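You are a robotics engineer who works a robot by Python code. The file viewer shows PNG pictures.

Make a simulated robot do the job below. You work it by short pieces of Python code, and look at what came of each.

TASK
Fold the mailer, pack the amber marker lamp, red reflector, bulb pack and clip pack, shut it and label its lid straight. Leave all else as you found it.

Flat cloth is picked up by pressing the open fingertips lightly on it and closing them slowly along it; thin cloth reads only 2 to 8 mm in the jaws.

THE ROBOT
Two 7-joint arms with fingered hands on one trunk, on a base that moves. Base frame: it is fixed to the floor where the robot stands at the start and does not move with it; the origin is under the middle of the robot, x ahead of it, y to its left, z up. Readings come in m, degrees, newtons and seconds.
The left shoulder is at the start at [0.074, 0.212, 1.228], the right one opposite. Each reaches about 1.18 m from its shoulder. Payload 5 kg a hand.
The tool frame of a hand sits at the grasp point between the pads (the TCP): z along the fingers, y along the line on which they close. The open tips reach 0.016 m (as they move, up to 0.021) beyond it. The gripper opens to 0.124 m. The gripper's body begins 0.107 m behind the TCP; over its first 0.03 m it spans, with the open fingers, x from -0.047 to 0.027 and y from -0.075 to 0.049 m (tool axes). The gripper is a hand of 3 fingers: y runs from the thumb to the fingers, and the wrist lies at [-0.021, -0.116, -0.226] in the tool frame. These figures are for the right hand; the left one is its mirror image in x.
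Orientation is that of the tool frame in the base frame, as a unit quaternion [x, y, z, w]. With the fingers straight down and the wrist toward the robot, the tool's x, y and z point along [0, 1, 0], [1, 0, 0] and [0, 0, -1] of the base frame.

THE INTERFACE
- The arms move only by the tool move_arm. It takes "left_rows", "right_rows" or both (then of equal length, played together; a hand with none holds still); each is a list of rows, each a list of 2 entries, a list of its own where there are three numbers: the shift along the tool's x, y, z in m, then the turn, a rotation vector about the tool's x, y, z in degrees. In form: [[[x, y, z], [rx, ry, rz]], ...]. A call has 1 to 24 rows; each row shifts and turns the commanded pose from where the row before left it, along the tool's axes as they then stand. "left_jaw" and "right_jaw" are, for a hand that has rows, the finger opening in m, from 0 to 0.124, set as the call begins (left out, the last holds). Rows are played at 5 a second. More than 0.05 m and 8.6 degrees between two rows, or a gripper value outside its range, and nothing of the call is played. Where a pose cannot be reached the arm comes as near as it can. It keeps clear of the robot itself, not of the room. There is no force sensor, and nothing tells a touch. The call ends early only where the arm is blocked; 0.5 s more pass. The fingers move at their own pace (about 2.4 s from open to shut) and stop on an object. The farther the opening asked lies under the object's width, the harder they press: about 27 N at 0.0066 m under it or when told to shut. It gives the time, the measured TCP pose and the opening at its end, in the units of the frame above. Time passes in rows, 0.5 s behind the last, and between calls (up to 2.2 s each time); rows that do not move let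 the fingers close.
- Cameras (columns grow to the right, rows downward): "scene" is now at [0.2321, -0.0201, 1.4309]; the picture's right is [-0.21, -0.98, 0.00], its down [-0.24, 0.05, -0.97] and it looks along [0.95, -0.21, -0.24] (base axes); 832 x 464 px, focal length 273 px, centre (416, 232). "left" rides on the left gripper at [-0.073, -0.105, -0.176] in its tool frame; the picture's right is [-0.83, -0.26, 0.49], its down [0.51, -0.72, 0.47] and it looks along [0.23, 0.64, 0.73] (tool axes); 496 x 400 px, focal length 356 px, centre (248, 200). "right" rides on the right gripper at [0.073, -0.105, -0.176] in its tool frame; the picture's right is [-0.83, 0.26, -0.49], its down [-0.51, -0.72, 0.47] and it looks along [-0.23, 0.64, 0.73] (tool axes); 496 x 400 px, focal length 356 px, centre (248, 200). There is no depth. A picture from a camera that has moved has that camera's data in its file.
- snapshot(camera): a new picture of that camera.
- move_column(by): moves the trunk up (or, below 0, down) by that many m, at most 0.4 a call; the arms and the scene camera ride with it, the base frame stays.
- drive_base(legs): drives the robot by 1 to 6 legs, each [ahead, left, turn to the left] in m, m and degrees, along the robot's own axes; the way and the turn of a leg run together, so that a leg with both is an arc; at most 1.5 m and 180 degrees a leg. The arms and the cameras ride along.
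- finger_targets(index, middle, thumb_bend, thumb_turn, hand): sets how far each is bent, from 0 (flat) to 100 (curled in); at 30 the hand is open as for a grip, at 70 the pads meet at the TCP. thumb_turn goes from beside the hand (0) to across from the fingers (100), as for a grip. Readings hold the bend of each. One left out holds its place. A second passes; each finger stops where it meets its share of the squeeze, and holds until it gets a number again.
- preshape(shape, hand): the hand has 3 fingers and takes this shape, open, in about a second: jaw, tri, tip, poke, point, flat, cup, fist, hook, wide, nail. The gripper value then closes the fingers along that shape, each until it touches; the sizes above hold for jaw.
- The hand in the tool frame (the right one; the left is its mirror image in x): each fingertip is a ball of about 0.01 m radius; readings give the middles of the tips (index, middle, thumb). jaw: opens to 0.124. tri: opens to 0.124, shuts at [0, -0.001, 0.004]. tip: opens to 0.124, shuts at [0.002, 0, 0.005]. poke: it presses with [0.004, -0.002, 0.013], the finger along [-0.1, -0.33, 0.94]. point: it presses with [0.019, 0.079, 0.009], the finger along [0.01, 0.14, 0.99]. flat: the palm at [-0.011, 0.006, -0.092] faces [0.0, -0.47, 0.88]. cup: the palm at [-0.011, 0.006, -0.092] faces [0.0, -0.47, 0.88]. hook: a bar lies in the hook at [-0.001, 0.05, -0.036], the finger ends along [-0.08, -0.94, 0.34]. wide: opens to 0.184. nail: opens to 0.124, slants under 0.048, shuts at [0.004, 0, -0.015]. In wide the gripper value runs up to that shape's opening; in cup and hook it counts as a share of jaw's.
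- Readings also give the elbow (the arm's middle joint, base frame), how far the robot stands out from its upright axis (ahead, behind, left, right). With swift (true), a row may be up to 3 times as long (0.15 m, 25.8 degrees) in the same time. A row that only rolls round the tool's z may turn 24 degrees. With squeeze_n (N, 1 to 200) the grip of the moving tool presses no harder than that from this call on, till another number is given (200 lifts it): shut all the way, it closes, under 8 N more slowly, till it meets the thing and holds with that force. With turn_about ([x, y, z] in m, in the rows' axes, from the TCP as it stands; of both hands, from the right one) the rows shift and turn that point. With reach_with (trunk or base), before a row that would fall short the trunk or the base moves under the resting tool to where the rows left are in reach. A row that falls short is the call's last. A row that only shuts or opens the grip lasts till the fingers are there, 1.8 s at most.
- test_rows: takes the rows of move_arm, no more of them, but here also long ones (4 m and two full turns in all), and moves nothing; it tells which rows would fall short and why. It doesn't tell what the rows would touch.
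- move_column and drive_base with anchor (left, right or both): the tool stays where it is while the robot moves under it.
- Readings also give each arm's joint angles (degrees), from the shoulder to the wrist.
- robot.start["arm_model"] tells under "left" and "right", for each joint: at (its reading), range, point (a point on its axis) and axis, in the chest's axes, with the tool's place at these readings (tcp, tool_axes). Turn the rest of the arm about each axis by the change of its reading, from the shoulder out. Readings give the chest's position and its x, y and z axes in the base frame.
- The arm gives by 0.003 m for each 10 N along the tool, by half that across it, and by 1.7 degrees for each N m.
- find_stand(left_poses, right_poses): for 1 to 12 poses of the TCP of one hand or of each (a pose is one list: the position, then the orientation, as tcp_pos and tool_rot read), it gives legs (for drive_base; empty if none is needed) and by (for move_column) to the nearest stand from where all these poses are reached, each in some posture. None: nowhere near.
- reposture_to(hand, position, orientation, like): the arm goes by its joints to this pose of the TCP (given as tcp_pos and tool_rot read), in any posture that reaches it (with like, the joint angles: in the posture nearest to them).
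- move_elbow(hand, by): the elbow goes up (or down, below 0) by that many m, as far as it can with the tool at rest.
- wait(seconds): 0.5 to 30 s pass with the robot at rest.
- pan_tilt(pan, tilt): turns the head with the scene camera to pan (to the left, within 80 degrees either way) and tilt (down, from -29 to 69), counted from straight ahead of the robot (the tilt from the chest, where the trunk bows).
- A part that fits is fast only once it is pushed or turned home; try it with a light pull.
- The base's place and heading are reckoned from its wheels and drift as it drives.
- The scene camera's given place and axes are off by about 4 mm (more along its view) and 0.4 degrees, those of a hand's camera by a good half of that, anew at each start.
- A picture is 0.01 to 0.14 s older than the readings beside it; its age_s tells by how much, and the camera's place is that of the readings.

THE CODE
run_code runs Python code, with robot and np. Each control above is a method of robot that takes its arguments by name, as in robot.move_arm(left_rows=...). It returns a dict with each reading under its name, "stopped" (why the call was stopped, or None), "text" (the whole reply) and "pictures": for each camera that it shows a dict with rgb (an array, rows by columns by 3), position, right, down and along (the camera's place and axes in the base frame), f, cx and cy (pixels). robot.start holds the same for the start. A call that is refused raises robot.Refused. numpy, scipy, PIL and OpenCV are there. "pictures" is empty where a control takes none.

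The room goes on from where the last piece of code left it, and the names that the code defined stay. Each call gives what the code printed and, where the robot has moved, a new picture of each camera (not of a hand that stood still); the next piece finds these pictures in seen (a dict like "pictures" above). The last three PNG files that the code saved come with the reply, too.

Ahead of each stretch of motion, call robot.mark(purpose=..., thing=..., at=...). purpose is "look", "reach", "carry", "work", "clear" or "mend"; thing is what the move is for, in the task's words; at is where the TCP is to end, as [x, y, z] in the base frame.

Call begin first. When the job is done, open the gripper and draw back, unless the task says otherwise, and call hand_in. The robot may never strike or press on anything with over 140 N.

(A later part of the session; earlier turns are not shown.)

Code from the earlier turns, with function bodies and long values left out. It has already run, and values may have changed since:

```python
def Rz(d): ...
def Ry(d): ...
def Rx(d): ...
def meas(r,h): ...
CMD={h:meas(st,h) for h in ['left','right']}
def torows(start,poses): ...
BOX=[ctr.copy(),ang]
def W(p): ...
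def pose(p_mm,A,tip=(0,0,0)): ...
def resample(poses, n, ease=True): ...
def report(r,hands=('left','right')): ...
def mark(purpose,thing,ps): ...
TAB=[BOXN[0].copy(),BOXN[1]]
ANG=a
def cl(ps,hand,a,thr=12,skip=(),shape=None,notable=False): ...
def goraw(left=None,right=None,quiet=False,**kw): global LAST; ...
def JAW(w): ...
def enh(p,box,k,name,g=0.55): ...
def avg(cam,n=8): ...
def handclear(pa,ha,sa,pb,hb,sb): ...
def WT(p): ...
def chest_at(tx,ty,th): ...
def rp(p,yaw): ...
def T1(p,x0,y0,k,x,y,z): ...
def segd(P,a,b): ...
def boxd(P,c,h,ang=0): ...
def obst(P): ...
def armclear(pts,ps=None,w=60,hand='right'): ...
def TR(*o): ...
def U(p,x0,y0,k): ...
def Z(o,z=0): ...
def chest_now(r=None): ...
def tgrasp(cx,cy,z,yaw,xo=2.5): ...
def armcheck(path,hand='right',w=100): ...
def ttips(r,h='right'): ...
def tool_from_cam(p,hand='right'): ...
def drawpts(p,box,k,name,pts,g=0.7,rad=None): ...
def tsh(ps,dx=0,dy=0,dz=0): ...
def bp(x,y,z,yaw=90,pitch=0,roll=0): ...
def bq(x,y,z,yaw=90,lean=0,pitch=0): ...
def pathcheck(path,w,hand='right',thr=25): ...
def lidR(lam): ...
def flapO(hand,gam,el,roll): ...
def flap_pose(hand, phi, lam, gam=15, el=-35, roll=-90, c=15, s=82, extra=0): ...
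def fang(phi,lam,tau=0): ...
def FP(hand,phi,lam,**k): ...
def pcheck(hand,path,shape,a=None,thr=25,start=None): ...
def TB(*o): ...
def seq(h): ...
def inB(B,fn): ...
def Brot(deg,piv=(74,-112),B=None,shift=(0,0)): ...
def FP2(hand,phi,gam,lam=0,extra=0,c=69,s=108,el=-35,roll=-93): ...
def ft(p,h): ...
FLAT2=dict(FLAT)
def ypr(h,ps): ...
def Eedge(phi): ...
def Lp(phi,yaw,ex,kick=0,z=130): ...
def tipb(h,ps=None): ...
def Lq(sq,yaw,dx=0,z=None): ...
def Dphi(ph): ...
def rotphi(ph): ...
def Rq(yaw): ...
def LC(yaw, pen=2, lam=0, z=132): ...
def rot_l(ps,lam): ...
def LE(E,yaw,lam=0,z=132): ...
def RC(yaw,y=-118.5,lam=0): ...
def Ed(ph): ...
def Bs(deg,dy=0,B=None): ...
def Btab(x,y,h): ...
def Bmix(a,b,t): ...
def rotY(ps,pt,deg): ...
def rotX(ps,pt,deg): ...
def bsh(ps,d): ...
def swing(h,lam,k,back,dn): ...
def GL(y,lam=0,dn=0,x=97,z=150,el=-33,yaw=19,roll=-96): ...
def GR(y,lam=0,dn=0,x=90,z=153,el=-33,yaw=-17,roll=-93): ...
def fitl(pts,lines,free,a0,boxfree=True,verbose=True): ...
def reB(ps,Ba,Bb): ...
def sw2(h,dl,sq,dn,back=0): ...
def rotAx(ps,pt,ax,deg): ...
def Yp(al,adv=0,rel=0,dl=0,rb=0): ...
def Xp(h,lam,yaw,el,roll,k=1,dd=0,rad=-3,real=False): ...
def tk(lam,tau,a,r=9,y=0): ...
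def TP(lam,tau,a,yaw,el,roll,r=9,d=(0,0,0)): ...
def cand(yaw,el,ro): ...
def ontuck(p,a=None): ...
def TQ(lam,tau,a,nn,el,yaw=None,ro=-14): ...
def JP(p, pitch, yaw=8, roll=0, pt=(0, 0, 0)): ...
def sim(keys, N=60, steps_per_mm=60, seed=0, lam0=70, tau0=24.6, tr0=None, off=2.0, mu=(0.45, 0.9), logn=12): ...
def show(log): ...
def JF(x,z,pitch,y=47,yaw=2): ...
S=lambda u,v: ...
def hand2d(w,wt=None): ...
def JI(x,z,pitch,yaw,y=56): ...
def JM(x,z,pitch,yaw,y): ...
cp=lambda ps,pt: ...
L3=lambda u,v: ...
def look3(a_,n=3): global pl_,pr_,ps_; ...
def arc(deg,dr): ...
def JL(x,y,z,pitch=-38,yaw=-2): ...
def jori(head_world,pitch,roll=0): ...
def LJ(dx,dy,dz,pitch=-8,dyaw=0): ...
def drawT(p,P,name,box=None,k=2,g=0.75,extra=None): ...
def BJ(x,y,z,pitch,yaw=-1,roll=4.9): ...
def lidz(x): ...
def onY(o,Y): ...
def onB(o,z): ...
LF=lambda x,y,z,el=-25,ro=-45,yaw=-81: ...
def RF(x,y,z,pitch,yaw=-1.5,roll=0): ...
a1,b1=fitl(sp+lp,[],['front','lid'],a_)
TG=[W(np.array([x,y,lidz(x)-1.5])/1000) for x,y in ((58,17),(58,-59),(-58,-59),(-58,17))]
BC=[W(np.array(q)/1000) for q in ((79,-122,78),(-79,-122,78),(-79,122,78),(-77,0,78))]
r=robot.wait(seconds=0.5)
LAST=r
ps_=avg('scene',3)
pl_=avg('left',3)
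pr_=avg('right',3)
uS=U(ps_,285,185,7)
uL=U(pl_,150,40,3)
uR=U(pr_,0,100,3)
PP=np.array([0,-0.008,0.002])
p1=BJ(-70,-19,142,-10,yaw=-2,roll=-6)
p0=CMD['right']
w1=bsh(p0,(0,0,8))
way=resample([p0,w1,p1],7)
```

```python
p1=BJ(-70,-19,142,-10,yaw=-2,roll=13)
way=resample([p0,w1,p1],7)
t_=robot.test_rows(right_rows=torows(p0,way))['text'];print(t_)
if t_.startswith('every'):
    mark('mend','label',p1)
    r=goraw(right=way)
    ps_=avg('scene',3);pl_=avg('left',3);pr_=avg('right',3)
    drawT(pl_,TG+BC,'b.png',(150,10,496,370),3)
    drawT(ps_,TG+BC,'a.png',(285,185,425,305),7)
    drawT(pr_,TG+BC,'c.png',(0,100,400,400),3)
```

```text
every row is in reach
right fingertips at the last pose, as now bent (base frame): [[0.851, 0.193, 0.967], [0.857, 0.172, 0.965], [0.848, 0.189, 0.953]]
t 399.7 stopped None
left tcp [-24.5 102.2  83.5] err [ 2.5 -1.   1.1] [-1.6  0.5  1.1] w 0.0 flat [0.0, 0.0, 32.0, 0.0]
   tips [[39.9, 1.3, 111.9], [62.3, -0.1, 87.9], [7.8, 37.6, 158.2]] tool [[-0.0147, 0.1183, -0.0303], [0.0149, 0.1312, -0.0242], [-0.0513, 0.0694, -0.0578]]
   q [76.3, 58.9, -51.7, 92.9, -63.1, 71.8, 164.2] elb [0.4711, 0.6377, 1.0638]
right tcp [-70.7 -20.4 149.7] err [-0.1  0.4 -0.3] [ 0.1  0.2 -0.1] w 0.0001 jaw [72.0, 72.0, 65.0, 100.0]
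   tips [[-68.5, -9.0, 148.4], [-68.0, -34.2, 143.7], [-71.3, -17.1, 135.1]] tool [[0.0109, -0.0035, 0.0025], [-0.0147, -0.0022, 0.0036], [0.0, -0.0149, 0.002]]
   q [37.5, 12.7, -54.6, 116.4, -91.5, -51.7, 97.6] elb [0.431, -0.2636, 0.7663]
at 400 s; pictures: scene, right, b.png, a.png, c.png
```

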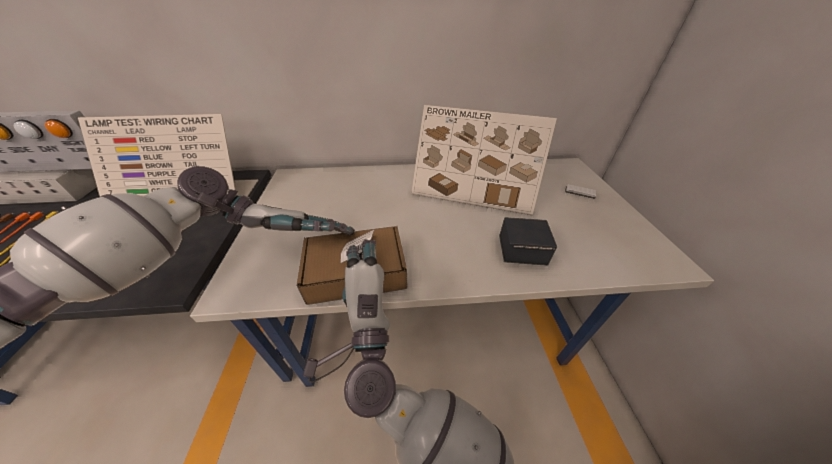

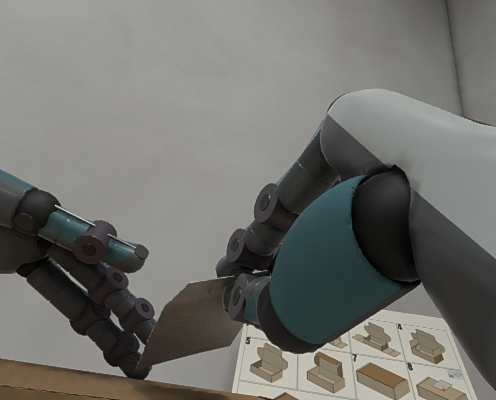

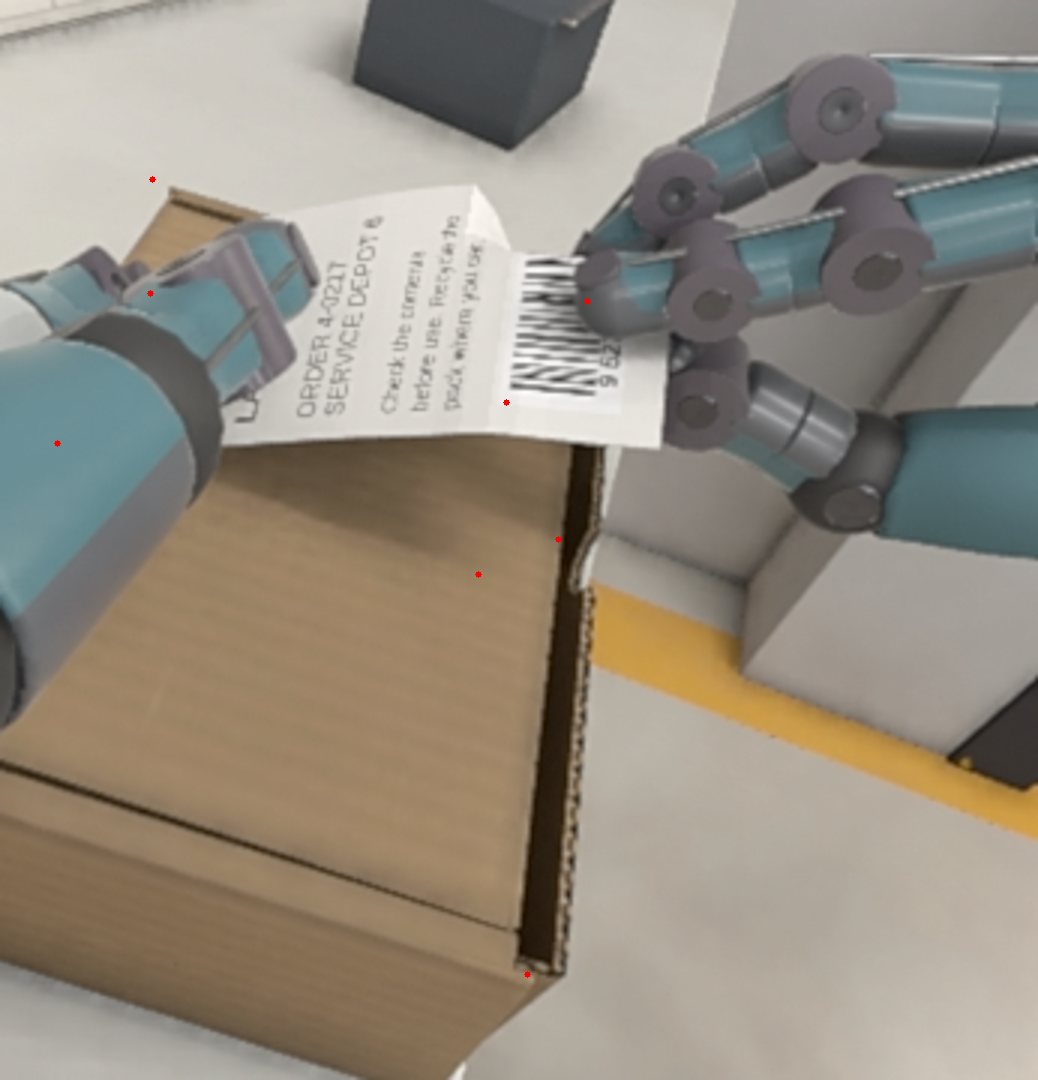

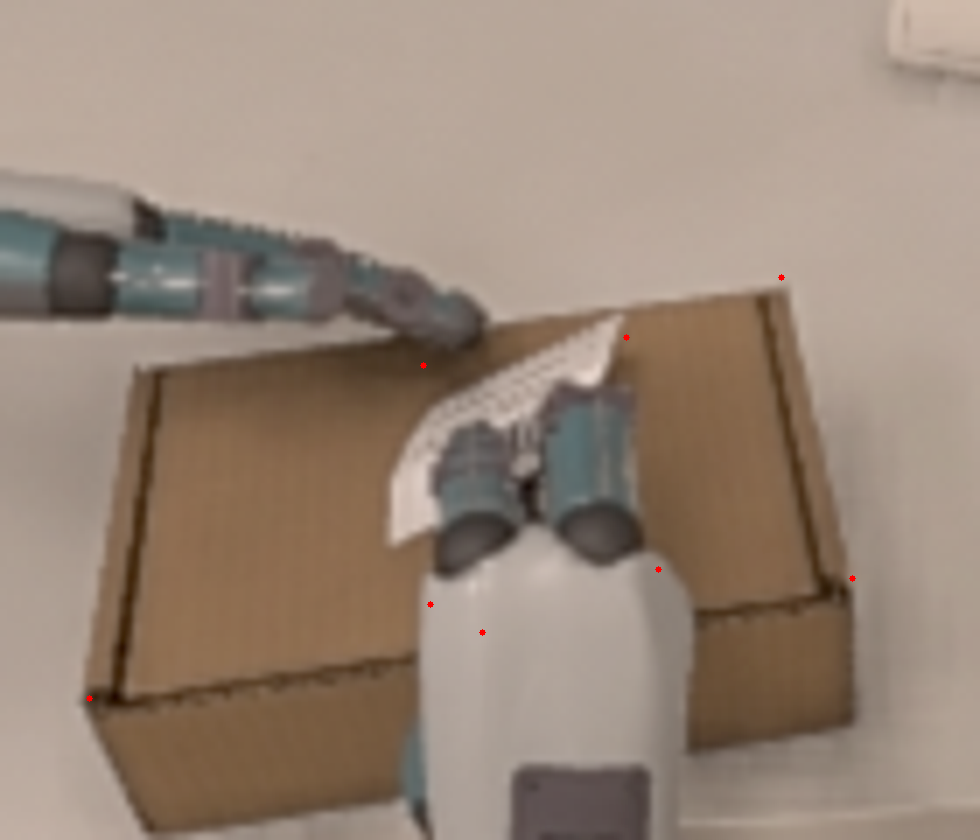

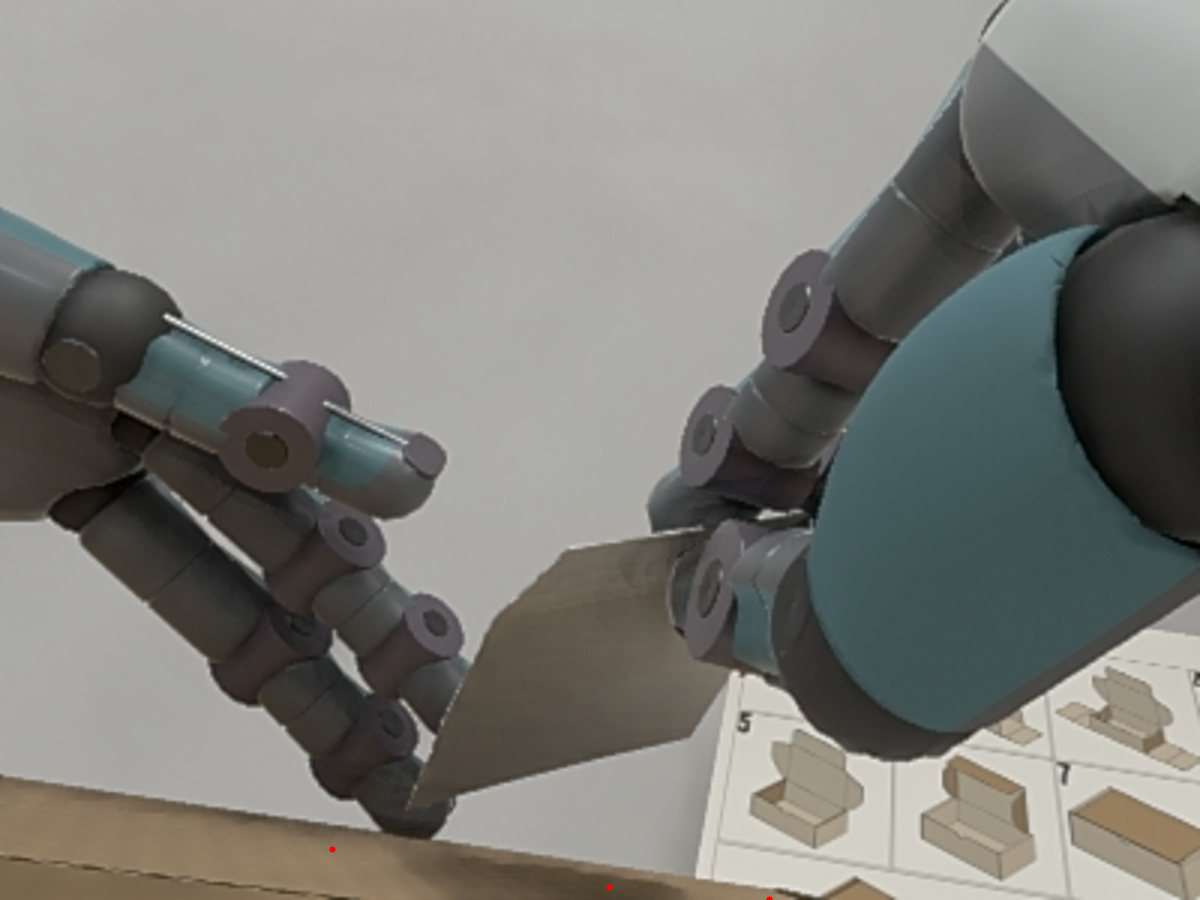

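```python
uS=U(ps_,285,185,7);uL=U(pl_,150,10,3);uR=U(pr_,0,100,3)
for k,o in {'NL':(uL(660,447),uR(567,550)),'NLs':(uL(660,447),uS(390,546)),'K1L':(uL(497,432),uR(497,614)),'K1Ls':(uL(497,432),uS(392,478)),'K1R?':(uL(475,185),uS(625,315)),'FR?':(uR(692,735),uS(625,315)),'FL':(uR(408,808),uS(425,410)),'x':(uL(512,252),uS(600,380))}.items(): print(k,TB(*o))
enh(pl_,(270,50,410,180),7,'b.png',0.9)
enh(pr_,(150,230,300,370),7,'c.png',0.5)
enh(ps_,(330,220,390,275),16,'a.png',0.9)
```

```text
NL ([-83.7, 18.5, 131.2], [2.0, 2.0])
NLs ([-82.7, 20.0, 130.2], [0.3, 0.3])
K1L ([-49.0, 18.9, 123.6], [2.3, 2.3])
K1Ls ([-47.6, 20.8, 123.2], [0.9, 0.9])
K1R? ([-23.1, -56.4, 147.0], [8.9, 8.9])
FR? ([23.8, -60.2, 116.8], [0.6, 0.6])
FL ([17.0, 12.3, 90.1], [2.4, 2.4])
x ([-38.1, -45.7, 136.0], [7.4, 7.4])
at 400 s; pictures: b.png, c.png, a.png
```

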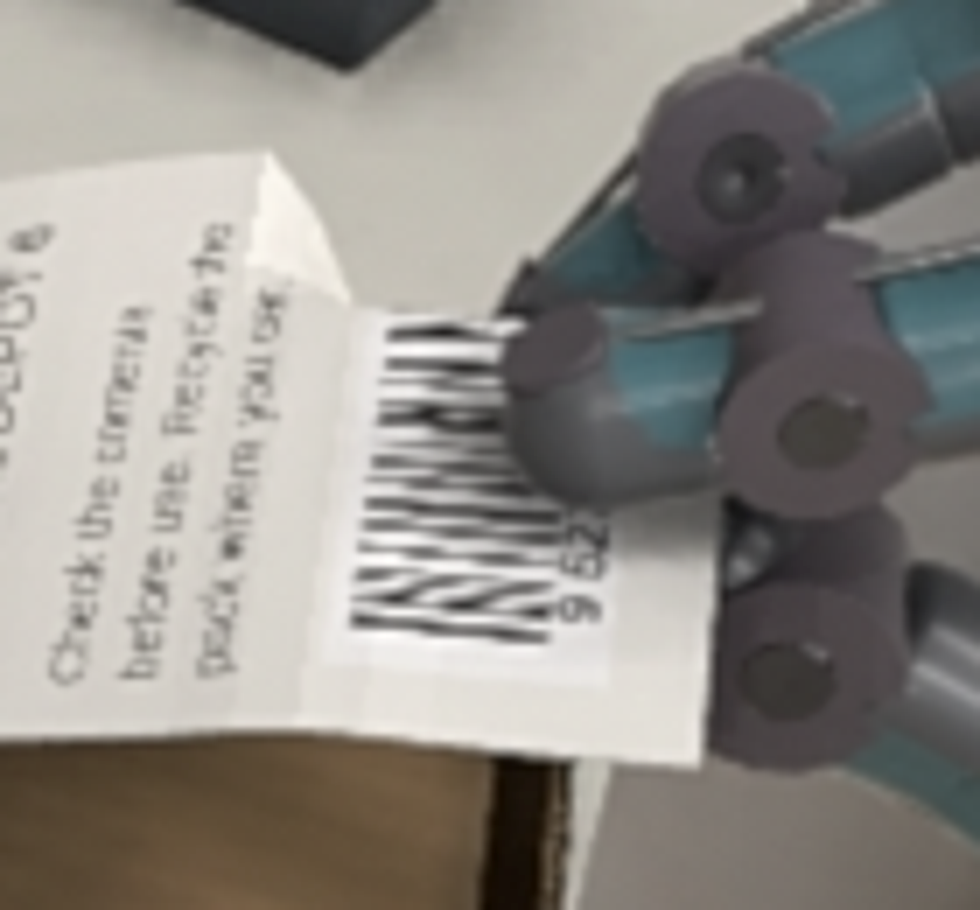

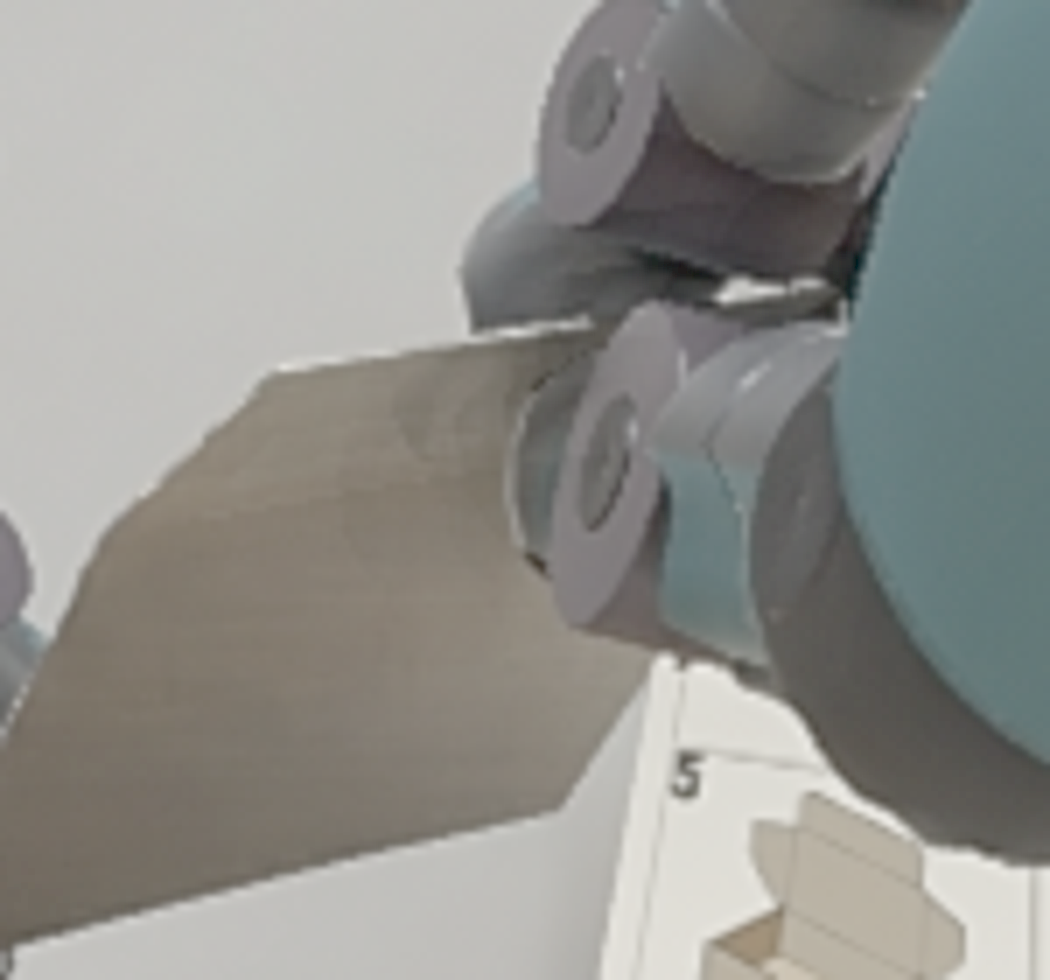

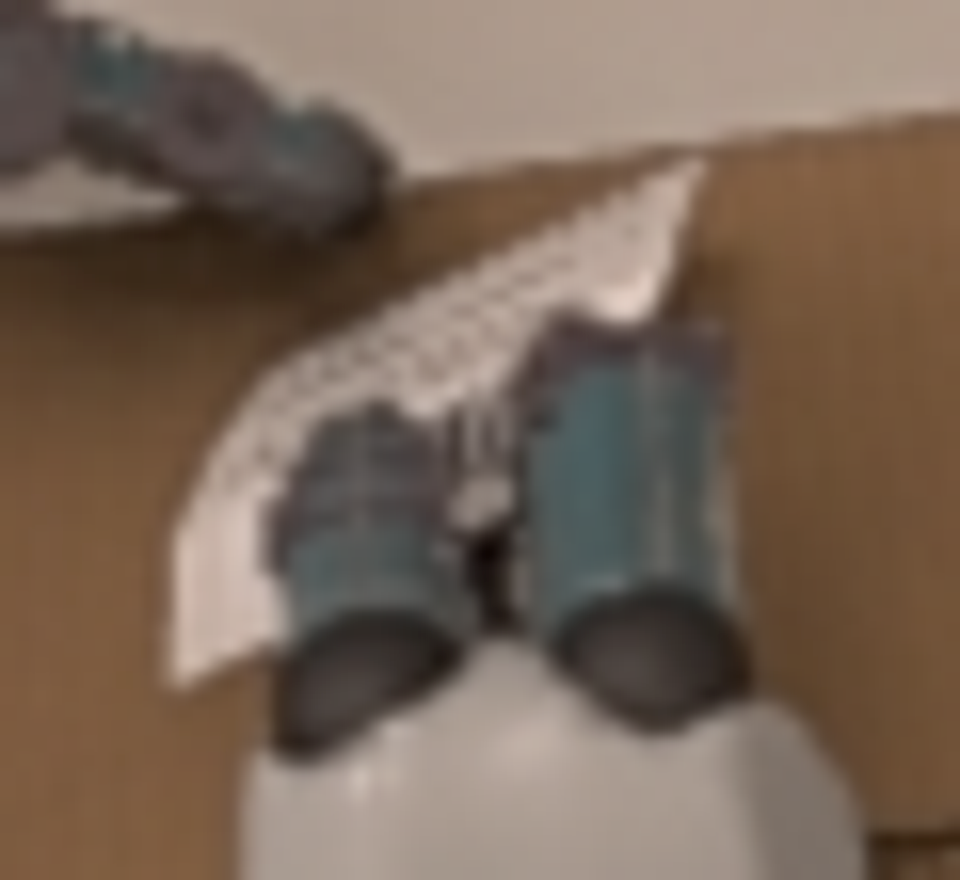

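```python
sp=[(*uS(135,369),'oL',2),(*uS(789,286),'oR',2),(*uS(152,833),'oL',0),(*uS(854,722),'oR',0),(*uS(87,708),'front',1),(*uS(851,592),'front',5)]
lp=[(*uL(171,187),'oR',2),(*uL(527,978),'oL',1),(*uL(565,972),'front',1),(*uL(518,929),'lid',1)]
NLw,K1w,FLw,FRw=[W(np.array(q)/1000) for q in ((-83,19.5,130.5),(-48,20,123.4),(17,12.3,90.1),(23.8,-60.2,116.8))]
a1,b1=fitl(sp+lp,[],['front','lid'],ANG)
BOX[0],BOX[1]=b1[0],b1[1];ANG.update(a1);print(WT(BOX[0]),BOX[1]-TAB[1])
pm,Am=meas(LAST,'right')
ey=(FLw-FRw)/np.linalg.norm(FLw-FRw);ex=K1w-NLw;ex-=ey*(ex@ey);ex/=np.linalg.norm(ex);ez=np.cross(ex,ey)
RL=Am.T@np.stack([ex,ey,ez],1)      # label tile frame in the tool
N0=Am.T@(NLw-ey*0.0385-pm)
LT={k:Am.T@(v-pm) for k,v in (('NL',NLw),('K1L',K1w),('FL',FLw),('FR',FRw))}
def LB(x,y,z,slope,yaw=0,roll=0):
    A=Rz(BOX[1]+yaw)@Rx(roll)@Ry(slope)@RL.T
    return pose([x,y,z],A,N0)
print(Ry(10)@np.array([1,0,0]))
pa=LB(-43,-21,128,13);pb=LB(-49,-21,113,28)
for p in (pa,pb):
    print({k:cp(p,v).tolist() for k,v in LT.items()},[cp(p,t).tolist() for t in LAST['right_fingertips']],ypr('right',p))
    print('DIP',cp(p,(0.001,-0.029,-0.020)),'MCP',cp(p,(0.003,-0.043,-0.058)),'cam',cp(p,(0.073,-0.105,-0.176)),cl(p,'right',ANG,25,shape=JAW(8)))
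pth=resample([CMD['right'],pa],6)+resample([pa,pb],4)
print(robot.test_rows(right_rows=torows(CMD['right'],pth))['text']);print(armcheck(pth,'right',0))
```

```text
{'front': 85.5, 'lid': 91.5, 'dx': -2.9, 'dy': 0.2, 'rot': -0.5} res [ 0.3 -0.4 -0.8 -0.3 -0.   1.5  0.4  1.   1.   0.7 -0.9  0.9 -0.9 -0.6  1.   0.4 -0.9  0.2 -1.3 -1. ]
[  70.59471094 -164.20228513   -2.        ] 6.541513356519996
[ 0.98480775  0.         -0.17364818]
{'NL': [-43.0, 17.5, 128.0], 'K1L': [-8.2, 17.3, 120.0], 'FL': [55.4, 15.9, 83.2], 'FR': [55.4, -61.6, 83.2]} [[-31.2, -16.6, 134.4], [-33.2, -38.6, 121.4], [-34.8, -19.3, 119.3]] [-39.9  38.8 -44. ]
DIP [-58.4 -10.2 112.7] MCP [-97.6   0.  109.9] cam [-213.9   95.   120.6] [(23, 'th1', 'front'), (23, 'th1', 'lid'), (23, 'th2', 'lid'), (25, 'th1', 'tuck')]
{'NL': [-49.0, 17.5, 113.0], 'K1L': [-17.5, 17.3, 96.2], 'FL': [34.4, 15.9, 44.3], 'FR': [34.4, -61.6, 44.3]} [[-35.9, -16.6, 116.1], [-41.2, -38.6, 104.1], [-43.4, -19.3, 102.5]] [-34.   26.8 -33.3]
DIP [-67.9 -10.2 102.2] MCP [-106.4    0.   109.7] cam [-216.    95.   150.1] [(13, 'th1', 'lid'), (13, 'th2', 'lid'), (14, 'th1', 'tuck'), (14, 'th2', 'tuck'), (15, 'th1', 'front'), (15, 'th2', 'front')]
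every row is in reach
right fingertips at the last pose, as now bent (base frame): [[0.88, 0.199, 0.934], [0.88, 0.176, 0.922], [0.873, 0.194, 0.92]]
(7, [34.0, 1.0, -49.0, 115.0, -74.0, -62.0, 90.0], [-500.0, -465.0, -66.0], {})
at 400 s; pictures: scene
```

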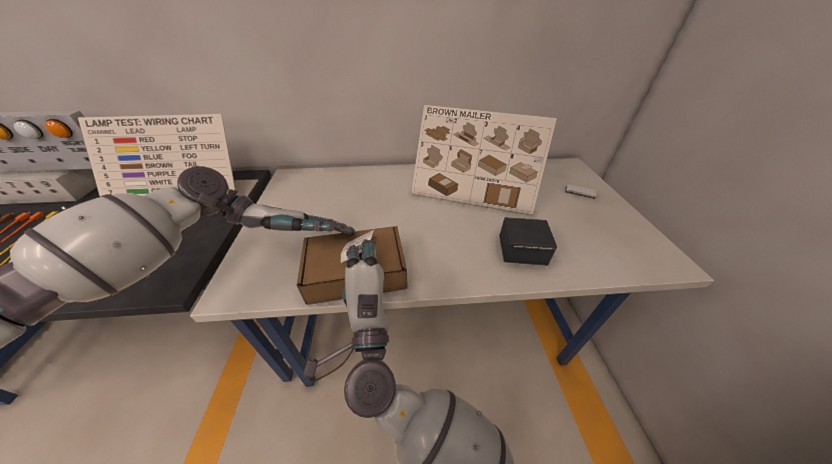

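```python
print(tipb('left',CMD['left']),ypr('left',CMD['left']))
t0_=tipb('left',CMD['left'])
hov=LF(62,20,114)
pathP=resample([CMD['left'],LF(t0_[0],t0_[1],96),hov],4)+[hov]*3
pa=LB(-41.5,-20,128,13)
pathR=resample([CMD['right'],pa],7)
mark('mend','label',pa)
r=goraw(left=pathP,right=pathR)
TG=[W(np.array([x,y,lidz(x)-1.5])/1000) for x,y in ((58,17),(58,-59),(-58,-59),(-58,17))]
BC=[W(np.array(q)/1000) for q in ((79,-122,78),(-79,-122,78),(-79,122,78),(-77,0,78))]
ps_=avg('scene',4);pl_=avg('left',3);pr_=avg('right',3)
drawT(pl_,TG+BC,'b.png',(150,10,496,370),3)
drawT(ps_,TG+BC,'a.png',(285,185,425,305),7)
drawT(pr_,TG+BC,'c.png',(0,100,400,400),3)
```

```text
[63.52940934  0.55043454 82.5       ] [-80.4 -25.  -45. ]
t 402.2 stopped None
left tcp [-25.2 124.1 113.2] err [ 0.2  1.  -0.7] [-0.2 -0.  -0. ] w 0.0 flat [0.0, 0.0, 32.0, 0.0]
   tips [[39.7, 22.5, 137.7], [61.5, 21.6, 113.2], [8.6, 57.7, 185.5]] tool [[-0.0147, 0.1183, -0.0303], [0.0149, 0.1312, -0.0242], [-0.0513, 0.0694, -0.0578]]
   q [78.4, 60.5, -51.1, 93.0, -61.8, 75.7, 165.9] elb [0.464, 0.6453, 1.0779]
right tcp [-33.6 -25.4 132.6] err [-0.6  1.1  0.8] [ 0.1  0.3 -0.5] w 0.0001 jaw [72.0, 72.0, 65.0, 100.0]
   tips [[-30.1, -18.7, 132.6], [-32.3, -37.8, 121.5], [-33.9, -19.1, 119.2]] tool [[0.006, -0.0031, 0.0034], [-0.0162, -0.0021, 0.0037], [-0.002, -0.0145, 0.0023]]
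   q [36.8, 3.8, -51.5, 109.6, -90.9, -60.4, 110.0] elb [0.4216, -0.1901, 0.7573]
at 402 s; pictures: scene, right, left, b.png, a.png, c.png
```

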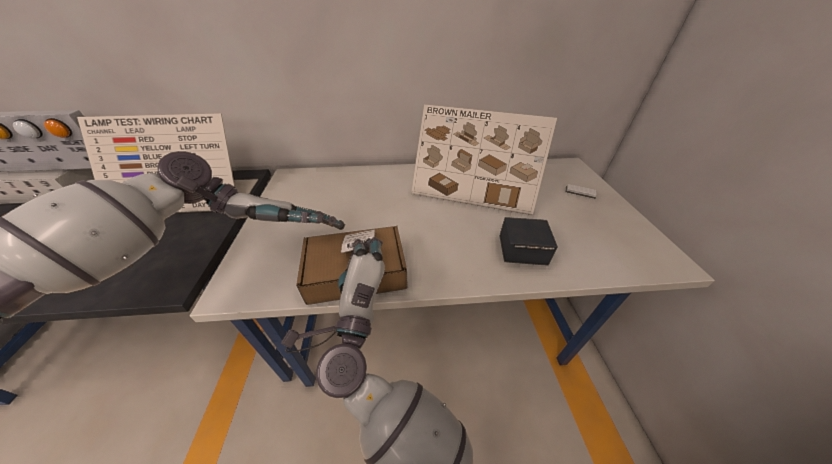

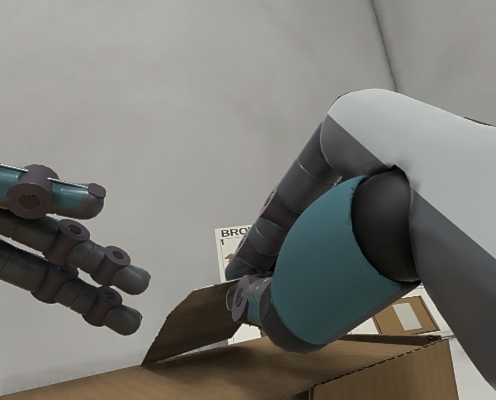

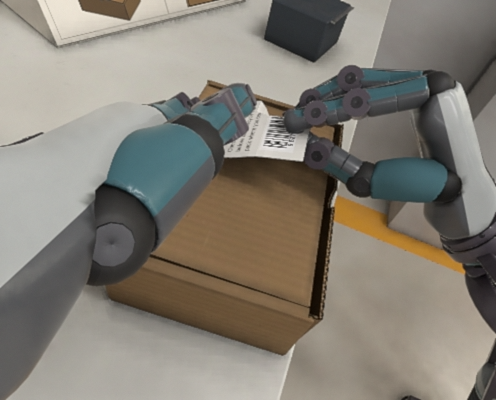

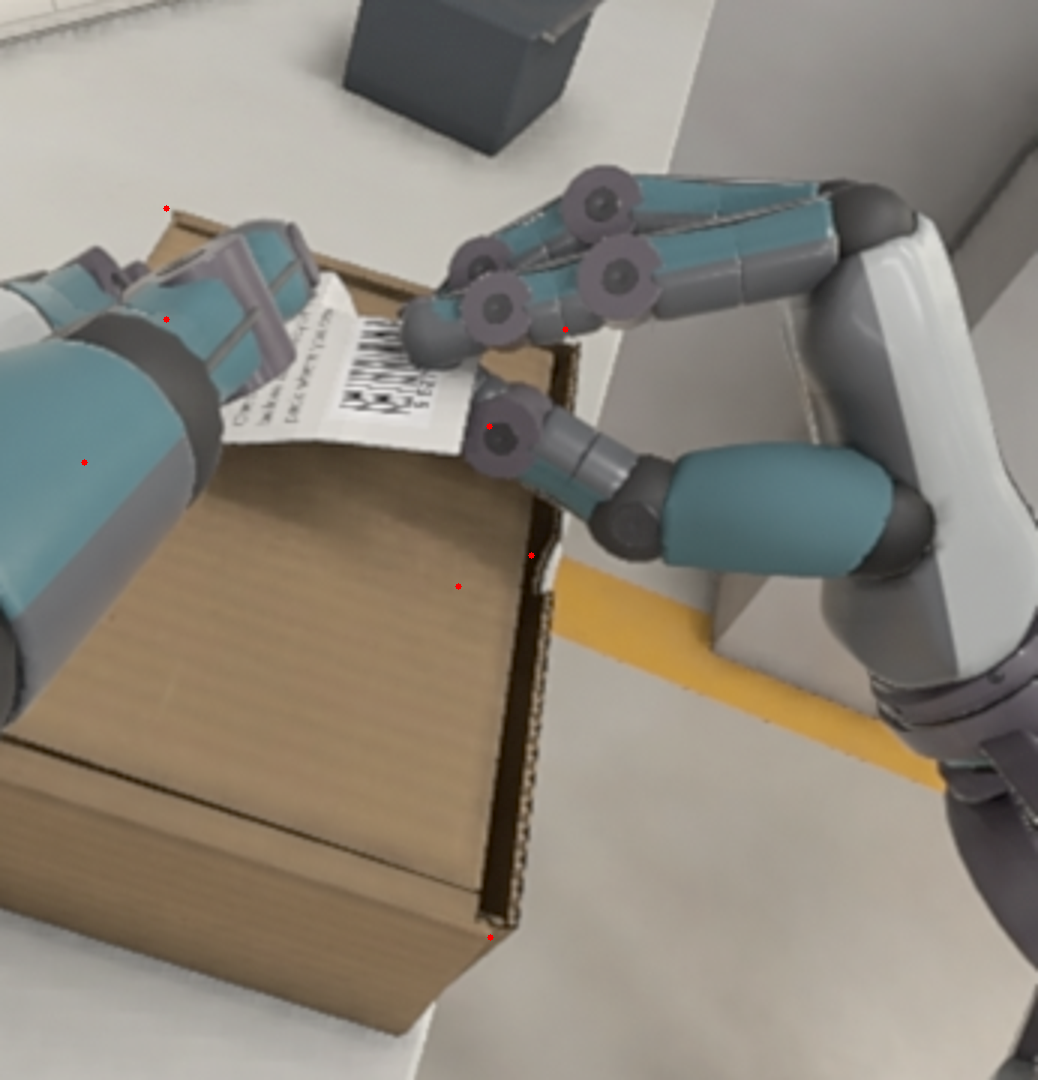

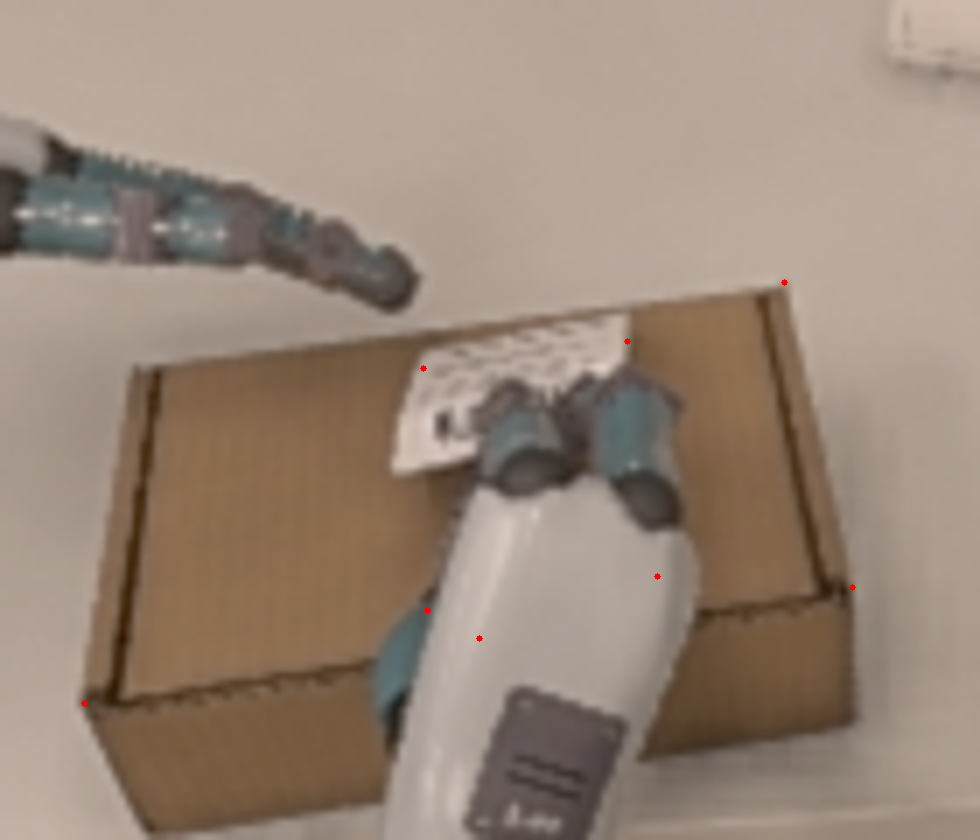

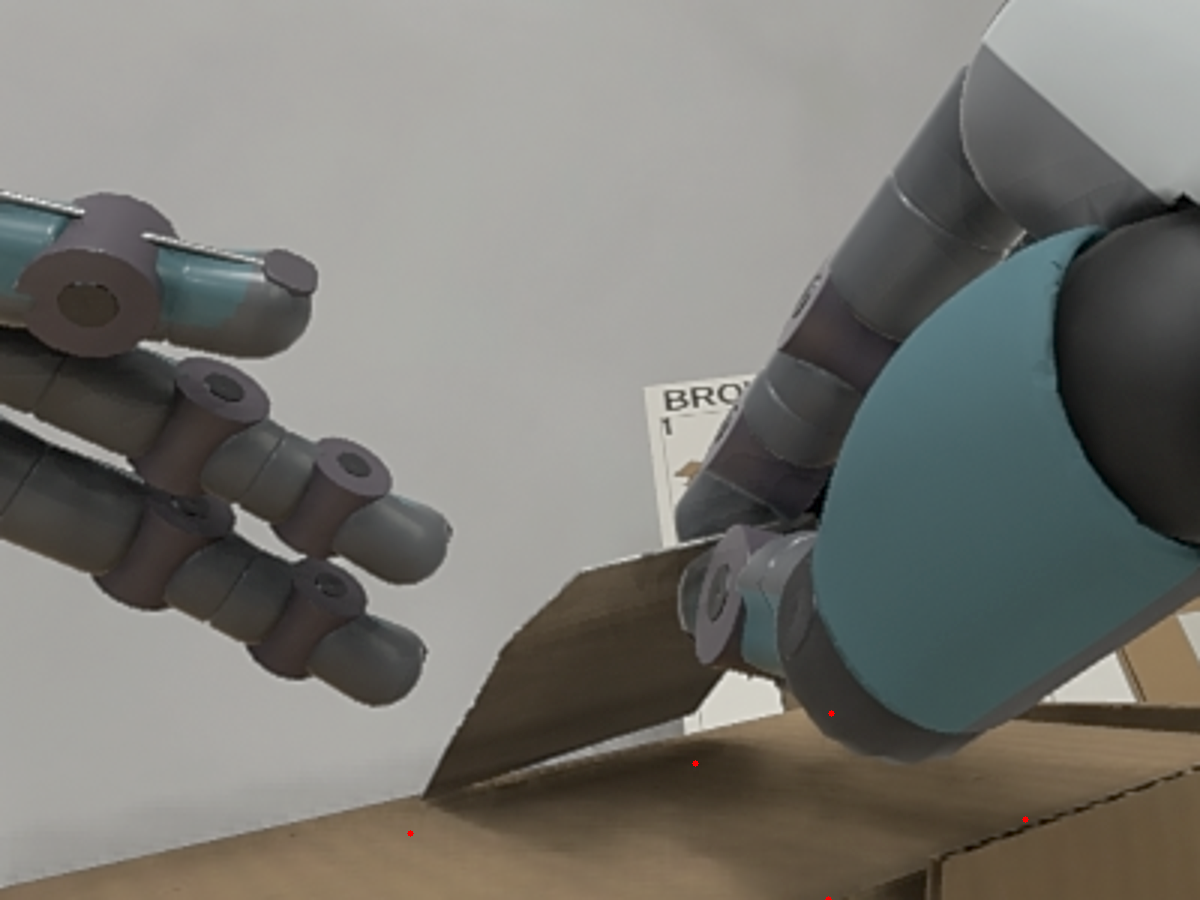

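```python
uS=U(ps_,285,185,7);uL=U(pl_,150,10,3);uR=U(pr_,0,100,3)
Q={}
for k,o in {'FL':(uS(422,352),uR(423,799)),'FR':(uS(629,313),uR(695,711)),'NL':(uS(391,474),uR(580,572)),'NLl':(uS(391,474),uL(460,455)),'K1L':(uL(310,442),uR(500,653)),'boxFR':(uS(850,590),uR(1200,765)),}.items():
    x,e=TB(*o);Q[k]=np.array(x);print(k,x,e)
d=Q['FL']-Q['FR'];print('far edge',np.linalg.norm(d),d,np.degrees(np.arctan2(-d[0],d[1])),np.degrees(np.arctan2(d[2],d[1])))
print('box',[onB(uS(*q),78).tolist() for q in ((135,369),(789,286),(853,591),(86,708))])
```

```text
FL [57.5, 15.0, 83.8] [1.4, 1.4]
FR [59.2, -61.2, 89.4] [0.2, 0.2]
NL [-46.3, 18.7, 126.4] [0.7, 0.7]
NLl [-43.2, 19.9, 123.8] [0.1, 0.1]
K1L [-5.3, 17.9, 113.2] [1.6, 1.6]
boxFR [-60.8, -119.7, 66.5] [8.3, 8.3]
far edge 76.42440709616268 [-1.7 76.2 -5.6] 1.2780402902086099 -4.203157378724681
box [[76.6, 122.2], [76.4, -123.7], [-80.9, -122.0], [-81.2, 121.2]]
at 402 s; pictures: none, as the robot has not moved
```

```python
pathR=[LB(-41.5,-20.6,124,13,-0.1,2.2),LB(-41.7,-21.2,119,13,-0.2,4.2),LB(-45,-21.2,116,17,-0.2,4.2),LB(-47.3,-21.2,113.5,21,-0.2,4.2),LB(-48,-21.2,112.5,23,-0.2,4.2)]
pathP=resample([CMD['left'],LF(50,2,108)],5)
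print(handclear(pathP[-1],'left',FLAT2,pathR[-1],'right',JAW(8)),handclear(LF(40,-21,80),'left',FLAT2,pathR[-1],'right',JAW(50)))
mark('mend','label',pathR[-1])
r=goraw(left=pathP,right=pathR)
ps_=avg('scene',6);pl_=avg('left',3);pr_=avg('right',3)
drawT(pl_,TG+BC,'b.png',(150,10,496,370),3)
drawT(ps_,TG+BC,'a.png',(285,185,425,305),7)
drawT(pr_,TG+BC,'c.png',(0,100,400,400),3)
```

```text
[(44, 'idx', 'idx2'), (55, 'idx', 'th2'), (56, 'idx', 'idx1')] [(37, 'thumb', 'idx2'), (39, 'idx', 'idx2'), (42, 'thumb', 'idx1')]
t 403.7 stopped None
left tcp [-37.2 106.7 107.6] err [ 0.3  1.6 -0.3] [-0.  -0.1  0. ] w 0.0 flat [0.0, 0.0, 32.0, 0.0]
   tips [[27.5, 5.0, 131.9], [49.3, 4.1, 107.3], [-3.3, 40.2, 179.8]] tool [[-0.0147, 0.1183, -0.0303], [0.0149, 0.1312, -0.0242], [-0.0513, 0.0694, -0.0578]]
   q [77.7, 60.3, -51.6, 95.4, -62.8, 73.7, 167.5] elb [0.4645, 0.6442, 1.0774]
right tcp [-39.7 -27.2 114. ] err [-0.7  0.7 -0.3] [ 0.1  0.4 -0.4] w 0.0001 jaw [72.0, 72.0, 65.0, 100.0]
   tips [[-36.2, -19.9, 116.0], [-40.1, -38.2, 103.5], [-41.9, -19.6, 102.5]] tool [[0.0077, -0.0019, 0.0026], [-0.0149, -0.0012, 0.0033], [-0.001, -0.0138, 0.0022]]
   q [36.4, 3.5, -51.6, 113.5, -77.8, -64.1, 100.7] elb [0.4163, -0.1886, 0.7568]
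at 404 s; pictures: scene, right, left, b.png, a.png, c.png
```

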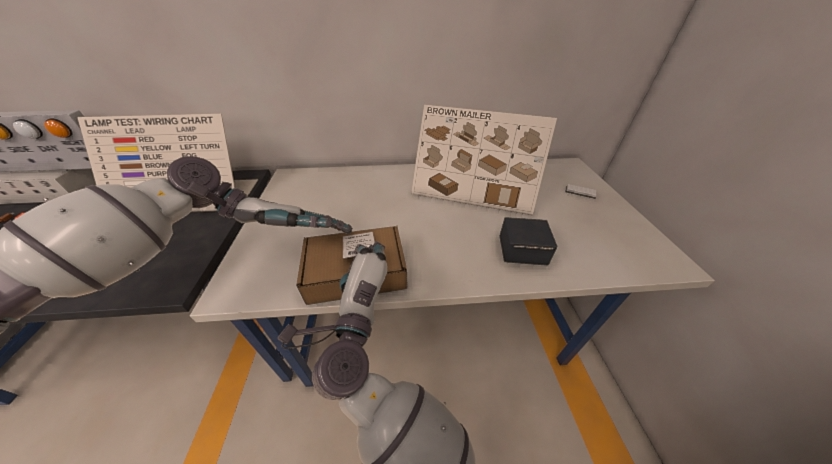

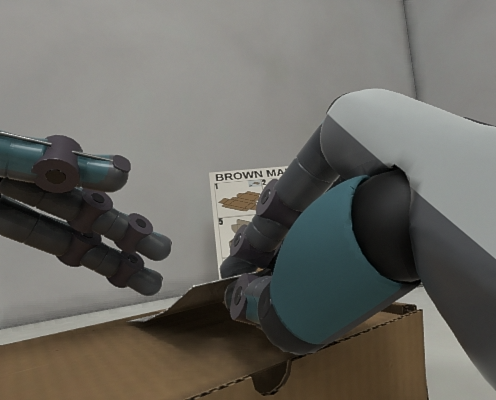

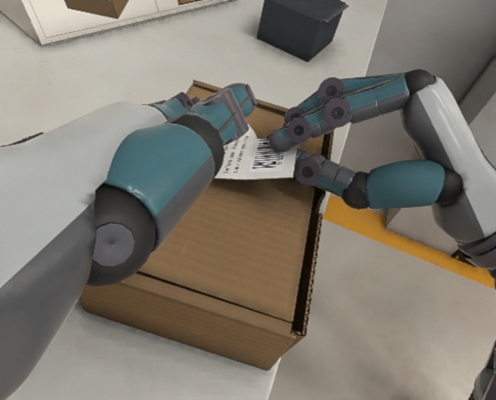

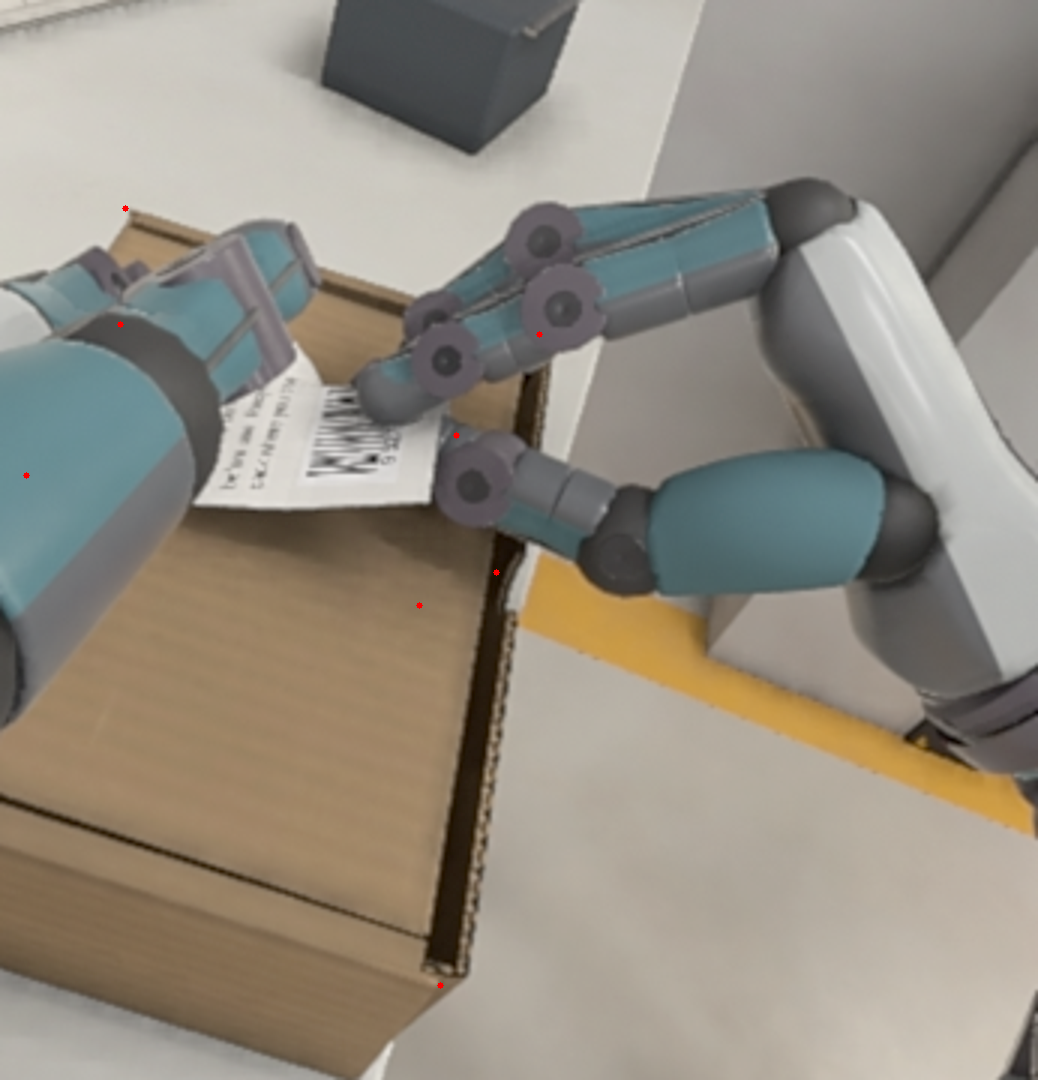

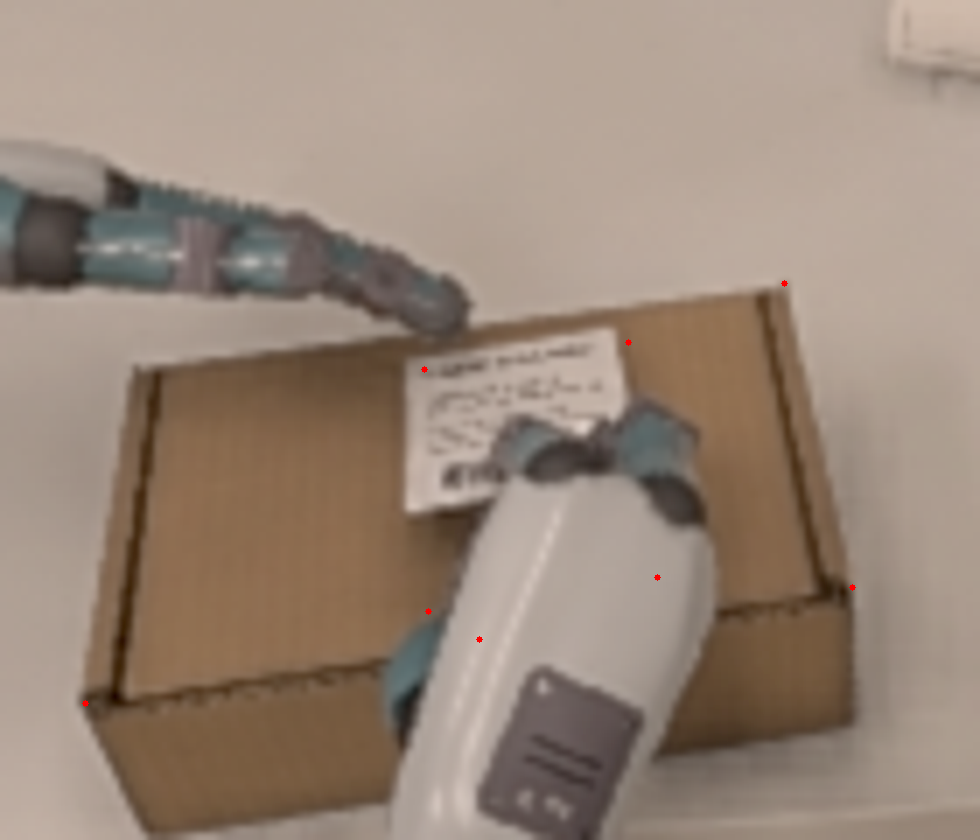

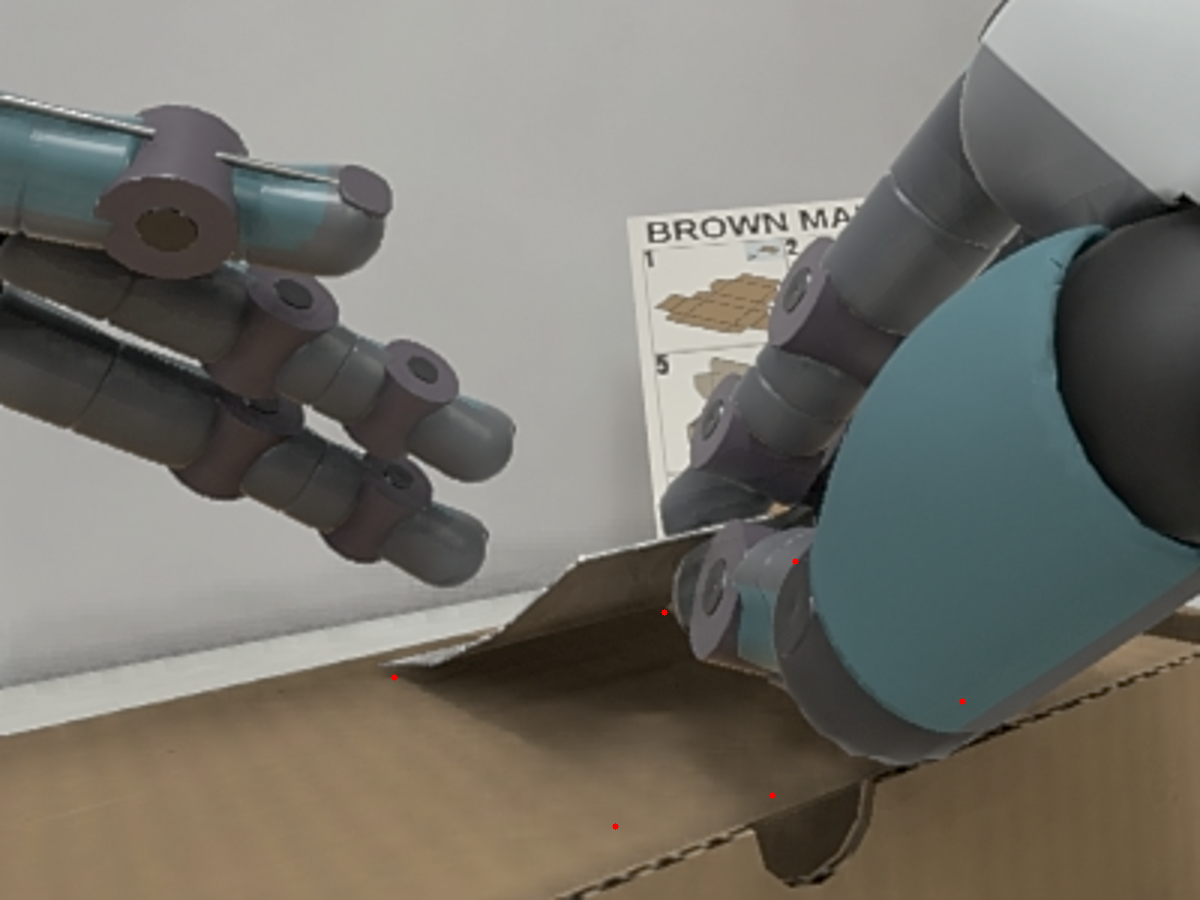

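```python
uS=U(ps_,285,185,7);uL=U(pl_,150,10,3);uR=U(pr_,0,100,3)
print('far',[onB(uS(*q),77).tolist() for q in ((405,357),(613,326))])
print('box',[onB(uS(*q),78).tolist() for q in ((134,369),(789,286),(853,591),(85,708))])
for k,o in {'FL':(uS(405,357),uR(381,664)),'NL':(uS(406,514),uR(581,557)),'NLl':(uS(406,514),uL(428,504)),'K1L':(uL(275,510),uR(495,634))}.items(): print(k,TB(*o))
```

```text
far [[65.3, 23.8], [67.7, -54.3]]
box [[77.0, 122.8], [76.7, -123.7], [-80.7, -122.0], [-81.0, 121.7]]
FL ([58.9, 21.4, 81.1], [1.9, 1.9])
NL ([-52.5, 16.6, 114.3], [0.4, 0.4])
NLl ([-49.7, 17.4, 111.8], [0.1, 0.1])
K1L ([-12.7, 17.9, 95.6], [1.3, 1.3])
at 404 s; pictures: none, as the robot has not moved
```

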